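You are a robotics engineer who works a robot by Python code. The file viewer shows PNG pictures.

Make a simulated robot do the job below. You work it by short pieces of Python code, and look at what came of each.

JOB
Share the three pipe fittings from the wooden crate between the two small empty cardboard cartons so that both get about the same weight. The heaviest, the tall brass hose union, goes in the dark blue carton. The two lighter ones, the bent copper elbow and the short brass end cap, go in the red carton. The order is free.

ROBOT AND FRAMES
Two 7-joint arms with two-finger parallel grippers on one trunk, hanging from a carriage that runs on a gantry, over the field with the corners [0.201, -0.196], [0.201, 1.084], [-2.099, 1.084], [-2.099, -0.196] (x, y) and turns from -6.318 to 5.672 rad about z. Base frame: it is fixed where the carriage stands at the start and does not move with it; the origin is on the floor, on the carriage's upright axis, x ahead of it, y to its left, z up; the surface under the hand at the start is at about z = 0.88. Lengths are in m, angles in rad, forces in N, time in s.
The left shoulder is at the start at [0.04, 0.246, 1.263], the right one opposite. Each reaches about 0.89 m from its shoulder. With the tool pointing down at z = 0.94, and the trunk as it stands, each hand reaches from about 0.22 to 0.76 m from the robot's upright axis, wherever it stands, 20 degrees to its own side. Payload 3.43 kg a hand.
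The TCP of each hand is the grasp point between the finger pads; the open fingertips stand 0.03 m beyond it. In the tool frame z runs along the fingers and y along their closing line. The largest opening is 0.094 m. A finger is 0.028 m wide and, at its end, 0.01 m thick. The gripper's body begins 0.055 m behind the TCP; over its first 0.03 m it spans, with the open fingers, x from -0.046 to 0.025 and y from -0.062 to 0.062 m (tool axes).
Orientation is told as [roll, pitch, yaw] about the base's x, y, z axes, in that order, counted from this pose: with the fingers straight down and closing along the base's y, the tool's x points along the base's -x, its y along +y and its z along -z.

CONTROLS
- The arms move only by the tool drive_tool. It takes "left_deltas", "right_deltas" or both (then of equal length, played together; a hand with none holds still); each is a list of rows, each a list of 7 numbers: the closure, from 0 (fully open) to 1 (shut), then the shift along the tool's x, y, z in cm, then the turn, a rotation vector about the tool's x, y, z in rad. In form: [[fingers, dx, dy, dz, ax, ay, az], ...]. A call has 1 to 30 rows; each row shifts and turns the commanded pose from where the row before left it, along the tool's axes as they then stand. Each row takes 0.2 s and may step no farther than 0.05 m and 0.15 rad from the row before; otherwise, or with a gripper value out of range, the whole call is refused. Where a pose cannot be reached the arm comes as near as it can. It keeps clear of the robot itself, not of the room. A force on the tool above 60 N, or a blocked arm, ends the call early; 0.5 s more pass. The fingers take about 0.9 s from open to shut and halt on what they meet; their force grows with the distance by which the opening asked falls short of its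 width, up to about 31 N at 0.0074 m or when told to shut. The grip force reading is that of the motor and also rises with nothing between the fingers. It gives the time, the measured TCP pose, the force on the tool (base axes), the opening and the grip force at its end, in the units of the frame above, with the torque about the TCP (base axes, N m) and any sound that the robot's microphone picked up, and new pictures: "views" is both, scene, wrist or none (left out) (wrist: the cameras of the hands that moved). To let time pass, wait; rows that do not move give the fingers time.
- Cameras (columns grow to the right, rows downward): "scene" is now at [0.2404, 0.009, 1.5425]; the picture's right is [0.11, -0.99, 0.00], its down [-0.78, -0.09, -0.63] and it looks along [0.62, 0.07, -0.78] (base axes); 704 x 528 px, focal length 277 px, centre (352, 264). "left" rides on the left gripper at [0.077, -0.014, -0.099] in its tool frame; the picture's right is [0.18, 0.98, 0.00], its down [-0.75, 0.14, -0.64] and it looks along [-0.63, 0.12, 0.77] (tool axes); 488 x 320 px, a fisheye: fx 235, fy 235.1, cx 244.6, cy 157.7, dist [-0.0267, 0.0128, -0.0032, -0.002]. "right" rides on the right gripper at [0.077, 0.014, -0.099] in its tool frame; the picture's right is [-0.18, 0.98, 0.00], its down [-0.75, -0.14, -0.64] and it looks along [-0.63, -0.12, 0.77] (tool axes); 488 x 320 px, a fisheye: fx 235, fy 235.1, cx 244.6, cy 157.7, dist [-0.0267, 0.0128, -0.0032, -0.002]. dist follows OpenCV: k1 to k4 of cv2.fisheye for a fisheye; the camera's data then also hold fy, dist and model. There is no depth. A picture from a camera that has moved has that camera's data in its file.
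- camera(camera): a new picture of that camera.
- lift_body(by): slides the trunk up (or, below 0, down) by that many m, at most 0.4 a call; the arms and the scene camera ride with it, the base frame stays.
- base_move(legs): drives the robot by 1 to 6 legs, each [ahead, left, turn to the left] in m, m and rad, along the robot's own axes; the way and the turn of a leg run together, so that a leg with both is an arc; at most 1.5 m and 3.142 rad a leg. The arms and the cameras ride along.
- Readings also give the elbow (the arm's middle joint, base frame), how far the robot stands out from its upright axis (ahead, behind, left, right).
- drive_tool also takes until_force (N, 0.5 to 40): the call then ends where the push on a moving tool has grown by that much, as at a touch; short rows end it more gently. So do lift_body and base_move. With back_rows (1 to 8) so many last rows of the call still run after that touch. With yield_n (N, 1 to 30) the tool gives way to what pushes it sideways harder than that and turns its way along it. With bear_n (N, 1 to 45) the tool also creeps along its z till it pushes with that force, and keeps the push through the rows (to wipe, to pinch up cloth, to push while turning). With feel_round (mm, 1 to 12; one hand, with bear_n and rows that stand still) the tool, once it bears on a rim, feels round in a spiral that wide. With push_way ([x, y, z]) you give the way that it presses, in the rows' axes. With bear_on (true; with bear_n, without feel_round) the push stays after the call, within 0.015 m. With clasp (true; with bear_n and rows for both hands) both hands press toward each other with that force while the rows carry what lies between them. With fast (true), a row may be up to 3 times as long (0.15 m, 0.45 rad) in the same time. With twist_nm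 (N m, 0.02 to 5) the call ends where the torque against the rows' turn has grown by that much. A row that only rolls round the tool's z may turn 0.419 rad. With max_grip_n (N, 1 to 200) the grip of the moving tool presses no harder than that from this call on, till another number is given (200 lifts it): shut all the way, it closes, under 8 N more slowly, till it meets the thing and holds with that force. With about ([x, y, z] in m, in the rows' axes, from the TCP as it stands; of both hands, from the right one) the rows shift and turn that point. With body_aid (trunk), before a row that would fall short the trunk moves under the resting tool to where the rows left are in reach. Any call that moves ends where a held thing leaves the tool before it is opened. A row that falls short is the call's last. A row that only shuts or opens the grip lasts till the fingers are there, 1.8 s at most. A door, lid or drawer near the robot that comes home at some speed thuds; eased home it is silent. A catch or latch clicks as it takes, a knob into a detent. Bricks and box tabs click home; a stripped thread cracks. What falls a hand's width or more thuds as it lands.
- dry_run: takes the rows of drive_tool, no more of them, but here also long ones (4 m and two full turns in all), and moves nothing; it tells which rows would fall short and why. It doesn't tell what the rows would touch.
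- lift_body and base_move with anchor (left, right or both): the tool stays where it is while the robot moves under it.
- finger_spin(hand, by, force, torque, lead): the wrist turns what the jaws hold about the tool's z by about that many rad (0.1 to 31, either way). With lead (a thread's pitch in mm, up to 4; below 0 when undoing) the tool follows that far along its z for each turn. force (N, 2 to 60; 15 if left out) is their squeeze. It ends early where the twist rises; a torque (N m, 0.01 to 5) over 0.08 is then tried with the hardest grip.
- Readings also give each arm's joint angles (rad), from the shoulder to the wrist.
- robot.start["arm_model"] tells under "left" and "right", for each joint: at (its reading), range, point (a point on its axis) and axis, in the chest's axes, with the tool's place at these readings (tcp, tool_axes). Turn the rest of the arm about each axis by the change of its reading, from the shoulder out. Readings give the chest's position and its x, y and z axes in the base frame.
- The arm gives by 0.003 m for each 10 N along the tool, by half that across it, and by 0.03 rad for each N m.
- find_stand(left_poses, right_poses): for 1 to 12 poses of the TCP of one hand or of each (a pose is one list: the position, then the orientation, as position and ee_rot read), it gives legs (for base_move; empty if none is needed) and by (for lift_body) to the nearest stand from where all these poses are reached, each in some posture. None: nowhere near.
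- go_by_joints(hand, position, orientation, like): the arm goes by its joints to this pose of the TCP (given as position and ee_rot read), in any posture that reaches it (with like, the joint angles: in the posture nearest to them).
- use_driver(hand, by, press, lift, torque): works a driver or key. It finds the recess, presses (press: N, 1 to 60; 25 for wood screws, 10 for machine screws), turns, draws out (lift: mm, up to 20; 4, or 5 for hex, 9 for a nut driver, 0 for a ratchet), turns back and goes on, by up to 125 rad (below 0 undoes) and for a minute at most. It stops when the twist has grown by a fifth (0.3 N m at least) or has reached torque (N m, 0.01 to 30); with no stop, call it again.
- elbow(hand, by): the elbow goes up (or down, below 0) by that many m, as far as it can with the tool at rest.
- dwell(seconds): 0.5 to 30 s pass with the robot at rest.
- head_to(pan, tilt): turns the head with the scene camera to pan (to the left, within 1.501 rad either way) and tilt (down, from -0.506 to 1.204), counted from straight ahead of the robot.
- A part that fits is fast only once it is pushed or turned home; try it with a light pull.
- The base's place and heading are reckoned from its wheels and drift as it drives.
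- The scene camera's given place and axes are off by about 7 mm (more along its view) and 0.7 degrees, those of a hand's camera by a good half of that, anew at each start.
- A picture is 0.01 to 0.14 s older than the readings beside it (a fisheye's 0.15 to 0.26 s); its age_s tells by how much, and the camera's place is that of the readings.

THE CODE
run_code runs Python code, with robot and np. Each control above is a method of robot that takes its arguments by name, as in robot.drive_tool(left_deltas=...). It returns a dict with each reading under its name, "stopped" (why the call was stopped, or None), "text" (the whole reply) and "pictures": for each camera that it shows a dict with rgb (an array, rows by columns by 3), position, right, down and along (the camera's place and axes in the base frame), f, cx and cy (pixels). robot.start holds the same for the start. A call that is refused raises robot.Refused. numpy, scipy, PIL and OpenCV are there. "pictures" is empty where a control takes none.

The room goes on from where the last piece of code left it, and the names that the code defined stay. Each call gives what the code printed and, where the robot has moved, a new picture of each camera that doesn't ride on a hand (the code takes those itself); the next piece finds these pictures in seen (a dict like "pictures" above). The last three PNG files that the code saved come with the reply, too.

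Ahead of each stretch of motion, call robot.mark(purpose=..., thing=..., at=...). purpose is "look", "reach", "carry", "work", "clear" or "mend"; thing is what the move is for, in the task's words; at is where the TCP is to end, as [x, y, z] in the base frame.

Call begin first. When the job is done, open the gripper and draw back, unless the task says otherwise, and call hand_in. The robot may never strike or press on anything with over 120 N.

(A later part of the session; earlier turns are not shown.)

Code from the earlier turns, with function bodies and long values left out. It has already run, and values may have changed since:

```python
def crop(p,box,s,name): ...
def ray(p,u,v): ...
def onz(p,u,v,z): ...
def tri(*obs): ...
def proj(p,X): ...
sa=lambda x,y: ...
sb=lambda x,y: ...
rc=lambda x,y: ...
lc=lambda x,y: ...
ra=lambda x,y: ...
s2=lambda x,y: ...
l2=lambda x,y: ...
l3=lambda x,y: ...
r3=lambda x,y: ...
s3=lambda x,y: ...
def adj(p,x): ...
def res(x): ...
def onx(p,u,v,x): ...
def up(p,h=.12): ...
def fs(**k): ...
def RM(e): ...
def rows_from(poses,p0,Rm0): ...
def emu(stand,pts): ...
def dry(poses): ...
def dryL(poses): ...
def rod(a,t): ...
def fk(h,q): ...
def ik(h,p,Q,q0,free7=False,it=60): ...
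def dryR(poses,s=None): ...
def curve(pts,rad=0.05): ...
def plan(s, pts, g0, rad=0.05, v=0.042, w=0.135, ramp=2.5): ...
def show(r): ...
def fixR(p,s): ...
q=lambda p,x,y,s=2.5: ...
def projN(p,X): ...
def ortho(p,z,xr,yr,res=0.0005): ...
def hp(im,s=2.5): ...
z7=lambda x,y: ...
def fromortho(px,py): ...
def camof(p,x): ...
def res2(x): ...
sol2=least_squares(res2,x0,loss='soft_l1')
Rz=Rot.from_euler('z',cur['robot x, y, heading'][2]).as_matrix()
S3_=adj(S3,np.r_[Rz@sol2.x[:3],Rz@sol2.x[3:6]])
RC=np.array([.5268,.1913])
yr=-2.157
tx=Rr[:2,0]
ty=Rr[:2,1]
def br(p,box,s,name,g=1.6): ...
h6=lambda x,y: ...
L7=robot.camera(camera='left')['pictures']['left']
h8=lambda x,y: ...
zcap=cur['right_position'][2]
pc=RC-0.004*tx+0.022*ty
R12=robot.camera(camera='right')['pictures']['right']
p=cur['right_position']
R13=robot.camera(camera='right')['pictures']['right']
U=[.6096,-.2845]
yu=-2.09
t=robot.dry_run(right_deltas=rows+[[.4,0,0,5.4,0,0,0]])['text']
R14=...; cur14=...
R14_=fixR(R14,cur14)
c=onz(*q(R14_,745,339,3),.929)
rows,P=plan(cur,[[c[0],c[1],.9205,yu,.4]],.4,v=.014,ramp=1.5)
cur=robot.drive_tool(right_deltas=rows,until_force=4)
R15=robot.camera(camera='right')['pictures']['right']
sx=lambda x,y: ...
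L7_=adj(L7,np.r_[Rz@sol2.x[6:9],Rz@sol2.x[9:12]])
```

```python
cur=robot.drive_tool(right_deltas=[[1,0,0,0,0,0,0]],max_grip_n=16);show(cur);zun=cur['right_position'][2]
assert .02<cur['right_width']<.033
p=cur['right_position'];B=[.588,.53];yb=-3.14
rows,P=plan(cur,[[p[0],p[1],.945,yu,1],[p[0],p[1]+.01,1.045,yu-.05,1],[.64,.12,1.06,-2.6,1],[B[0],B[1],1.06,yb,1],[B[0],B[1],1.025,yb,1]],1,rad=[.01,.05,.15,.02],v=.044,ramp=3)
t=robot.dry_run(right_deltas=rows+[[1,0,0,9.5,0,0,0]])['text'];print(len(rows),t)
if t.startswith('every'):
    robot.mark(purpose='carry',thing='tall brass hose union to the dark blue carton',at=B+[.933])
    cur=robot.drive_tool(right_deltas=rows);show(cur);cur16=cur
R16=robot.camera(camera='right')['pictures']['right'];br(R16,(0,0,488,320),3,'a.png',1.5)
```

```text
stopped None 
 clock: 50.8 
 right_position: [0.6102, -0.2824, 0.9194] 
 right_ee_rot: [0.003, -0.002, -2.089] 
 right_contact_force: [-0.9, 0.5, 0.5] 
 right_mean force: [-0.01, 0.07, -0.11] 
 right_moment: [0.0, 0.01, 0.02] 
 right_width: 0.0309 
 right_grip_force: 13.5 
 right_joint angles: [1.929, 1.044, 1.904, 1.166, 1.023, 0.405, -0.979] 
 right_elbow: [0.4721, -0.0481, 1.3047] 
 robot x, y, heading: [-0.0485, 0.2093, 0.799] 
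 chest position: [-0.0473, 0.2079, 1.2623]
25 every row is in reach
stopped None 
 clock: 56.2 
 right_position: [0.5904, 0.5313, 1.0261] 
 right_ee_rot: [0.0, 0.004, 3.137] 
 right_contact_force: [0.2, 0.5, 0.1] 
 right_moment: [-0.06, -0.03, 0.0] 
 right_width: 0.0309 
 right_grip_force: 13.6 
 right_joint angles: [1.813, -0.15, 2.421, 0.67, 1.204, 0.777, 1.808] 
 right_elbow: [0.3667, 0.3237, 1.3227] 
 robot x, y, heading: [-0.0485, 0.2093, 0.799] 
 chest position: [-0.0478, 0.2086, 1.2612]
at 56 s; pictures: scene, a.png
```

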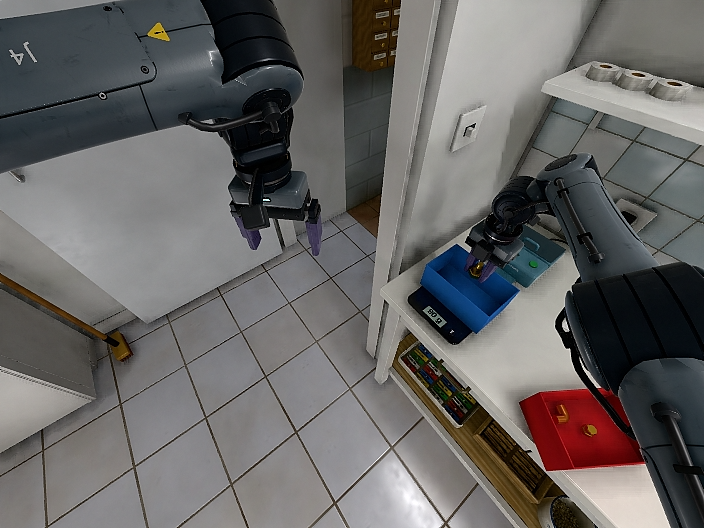

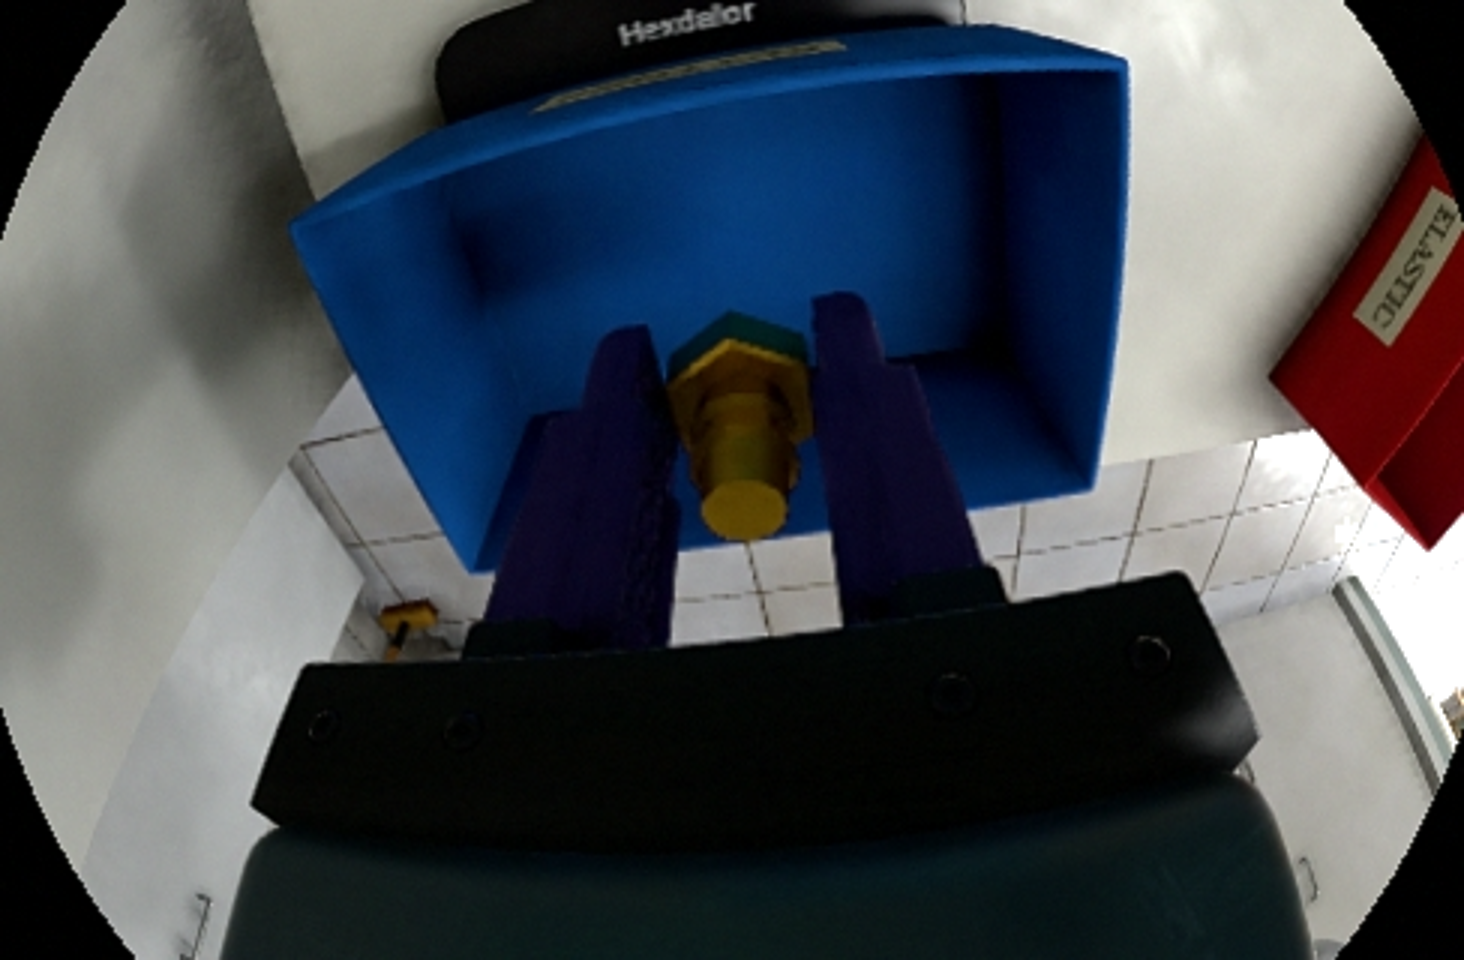

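```python
R16_=fixR(R16,cur16)
best=None
for z in np.arange(.97,.995,.001):
    c=np.array([onz(*q(R16_,*k,3),z) for k in[(289,224),(1129,61),(1092,490),(472,574)]]);e=abs((np.linalg.norm(c[1]-c[0])+np.linalg.norm(c[3]-c[2]))/2-.1873)
    if best is None or e<best[0]:best=(e,z,c)
print(best,best[2].mean(0))
zt=best[1]-.965+.9138+(zun-zcap);print('touch expected',zt)
p=cur['right_position'];m=best[2].mean(0)
assert -.005<p[0]-m[0]<.02 and abs(p[1]-m[1])<.02
rows,P=plan(cur,[[p[0],p[1],zt+.012,yb,1]],1,v=.03,ramp=2)
cur=robot.drive_tool(right_deltas=rows);show(cur)
dz=(cur['right_position'][2]-(zt-.008))*100
cur=robot.drive_tool(right_deltas=[[1,0,0,dz/8,0,0,0]]*8,until_force=2);show(cur)
R17=robot.camera(camera='right')['pictures']['right'];br(R17,(0,0,488,320),2,'a.png',1.8)
```

```text
(np.float64(0.0003208988062515794), np.float64(0.981), array([[0.64687868, 0.62806444, 0.981     ],
       [0.64647253, 0.44038878, 0.981     ],
       [0.5283469 , 0.44090181, 0.981     ],
       [0.52854168, 0.6284674 , 0.981     ]])) [0.58755995 0.53445561 0.981     ]
touch expected 0.9309999999999999
stopped None 
 clock: 57.6 
 right_position: [0.5913, 0.5297, 0.9427] 
 right_ee_rot: [-0.003, -0.005, -3.136] 
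 right_contact_force: [-0.3, 0.1, -0.3] 
 right_moment: [0.02, 0.02, 0.01] 
 right_width: 0.0309 
 right_grip_force: 13.1 
 right_joint angles: [1.646, -0.127, 2.393, 0.571, 1.129, 0.703, 1.789] 
 right_elbow: [0.3751, 0.3251, 1.264] 
 robot x, y, heading: [-0.0485, 0.2093, 0.799] 
 chest position: [-0.0478, 0.2085, 1.2609]
stopped stopped in row 5 (right hand): the force on the tool changed by as much as was asked; the commanded pose now lies on the row's line, as far along as the tool got 
 clock: 59.1 
 right_position: [0.5916, 0.5305, 0.9338] 
 right_ee_rot: [-0.003, -0.005, -3.136] 
 right_contact_force: [-0.4, -0.1, 0.0] 
 right_moment: [0.0, -0.01, -0.02] 
 right_width: 0.0309 
 right_grip_force: 13.9 
 right_joint angles: [1.63, -0.124, 2.398, 0.56, 1.115, 0.702, 1.784] 
 right_elbow: [0.3771, 0.323, 1.2561] 
 robot x, y, heading: [-0.0485, 0.2093, 0.799] 
 chest position: [-0.0477, 0.2086, 1.2609]
at 59 s; pictures: scene, a.png
```

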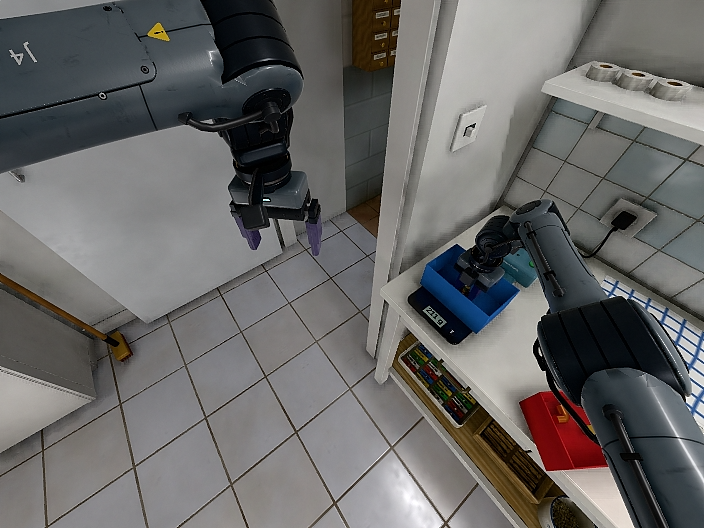

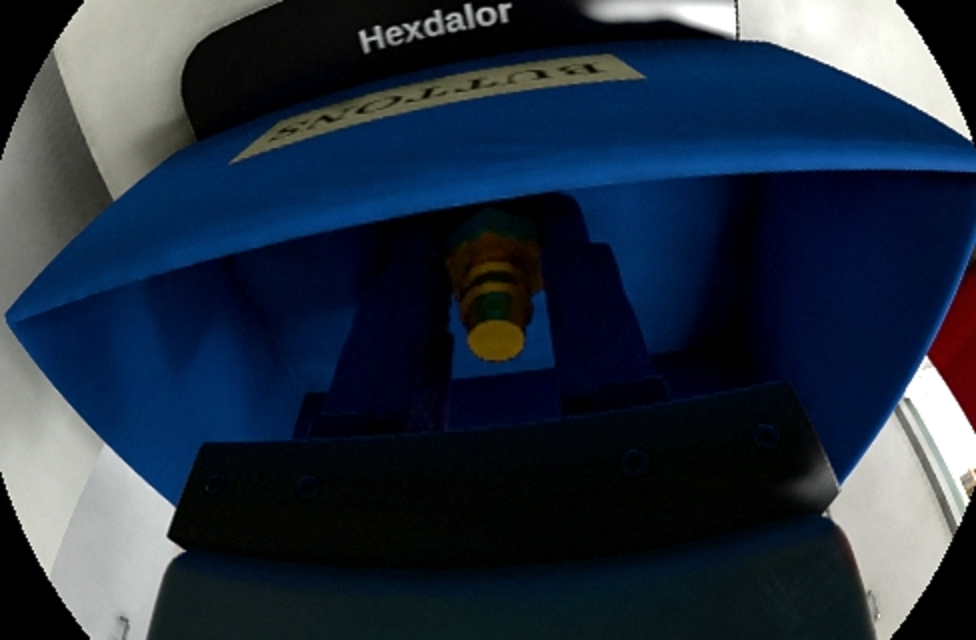

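```python
p=cur['right_position']
rows,P=plan(cur,[[p[0],p[1],.99,yb,.42],[p[0],p[1],1.06,yb,.2],[.57,.46,1.15,yb,0]],.42,rad=[.01,.03],v=.04,ramp=2.5)
t=robot.dry_run(right_deltas=rows)['text'];print(t)
if t.startswith('every'):
    robot.mark(purpose='clear',thing='tall brass hose union',at=[.57,.46,1.15])
    cur=robot.drive_tool(right_deltas=[[.42,0,0,0,0,0,0]]+rows);show(cur)
R18=robot.camera(camera='right')['pictures']['right'];br(R18,(0,0,488,320),3,'a.png',1.4)
S18=robot.camera(camera='scene')['pictures']['scene'];crop(S18,(370,200,570,360),5,'b.png')
L18=robot.camera(camera='left')['pictures']['left'];crop(L18,(0,10,140,160),5,'c.png')
```

```text
every row is in reach
stopped None 
 clock: 62.2 
 right_position: [0.5689, 0.4603, 1.1501] 
 right_ee_rot: [0.002, 0.0, 3.139] 
 right_contact_force: [-0.3, 0.0, 0.6] 
 right_moment: [-0.01, 0.02, -0.05] 
 right_width: 0.0931 
 right_grip_force: 0.1 
 right_joint angles: [2.178, -0.286, 2.34, 1.169, 1.286, 0.754, 1.611] 
 right_elbow: [0.3046, 0.322, 1.4333] 
 robot x, y, heading: [-0.0485, 0.2093, 0.799] 
 chest position: [-0.0477, 0.2086, 1.2608]
at 62 s; pictures: scene, a.png, b.png, c.png
```

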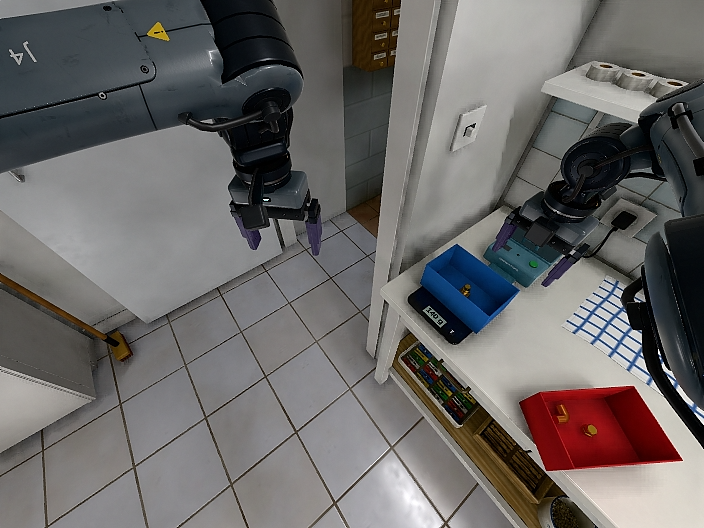

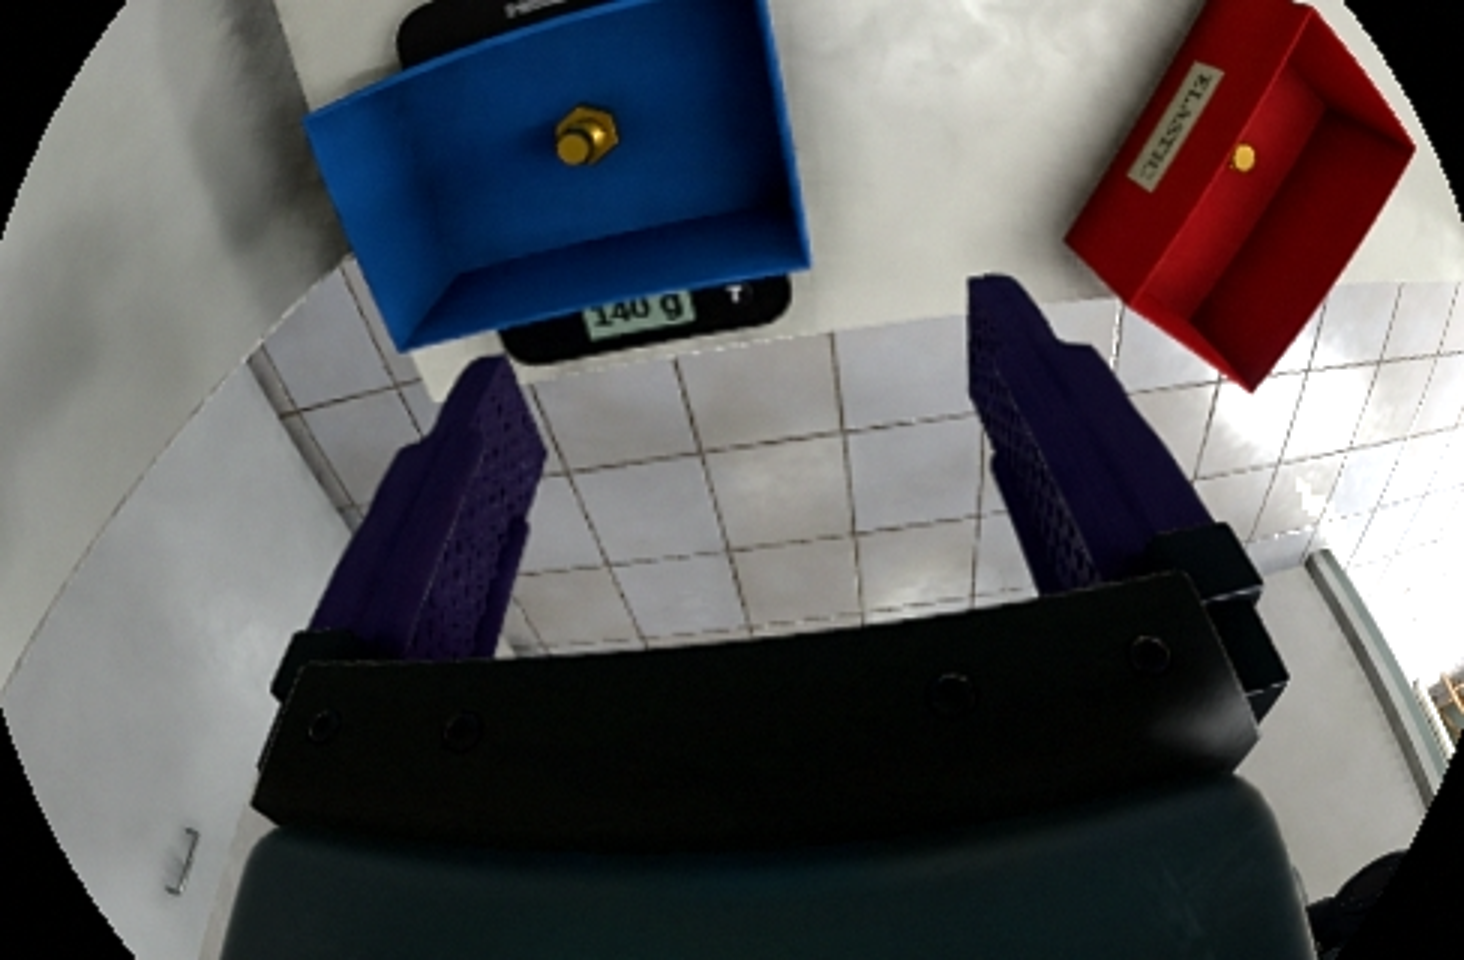

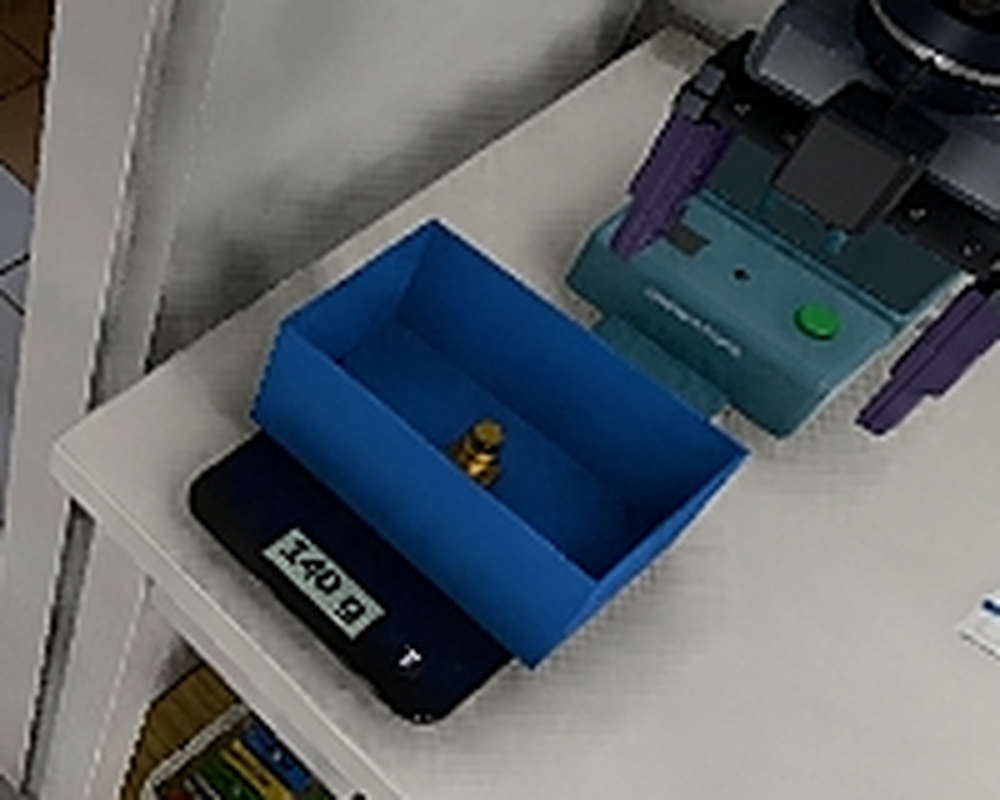

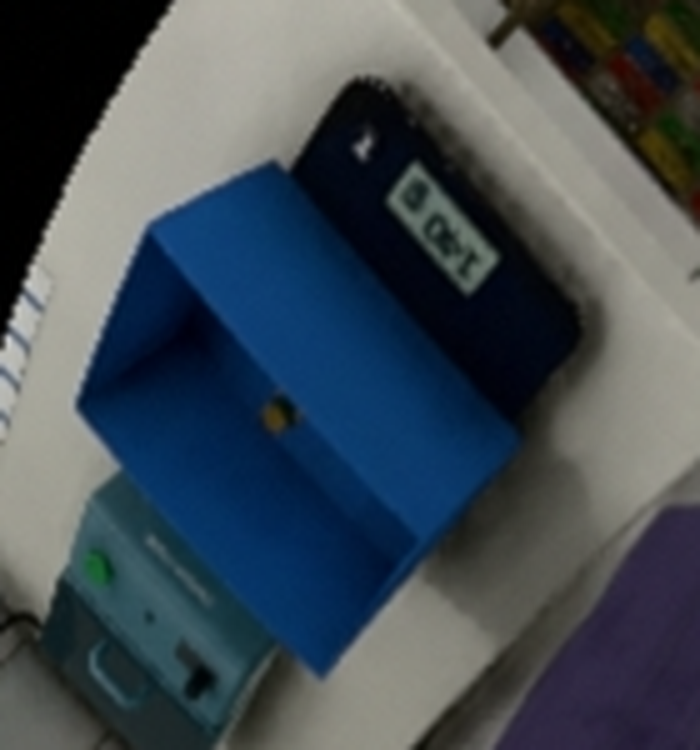

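Request:
hand_in()

```text
Handed in.
```

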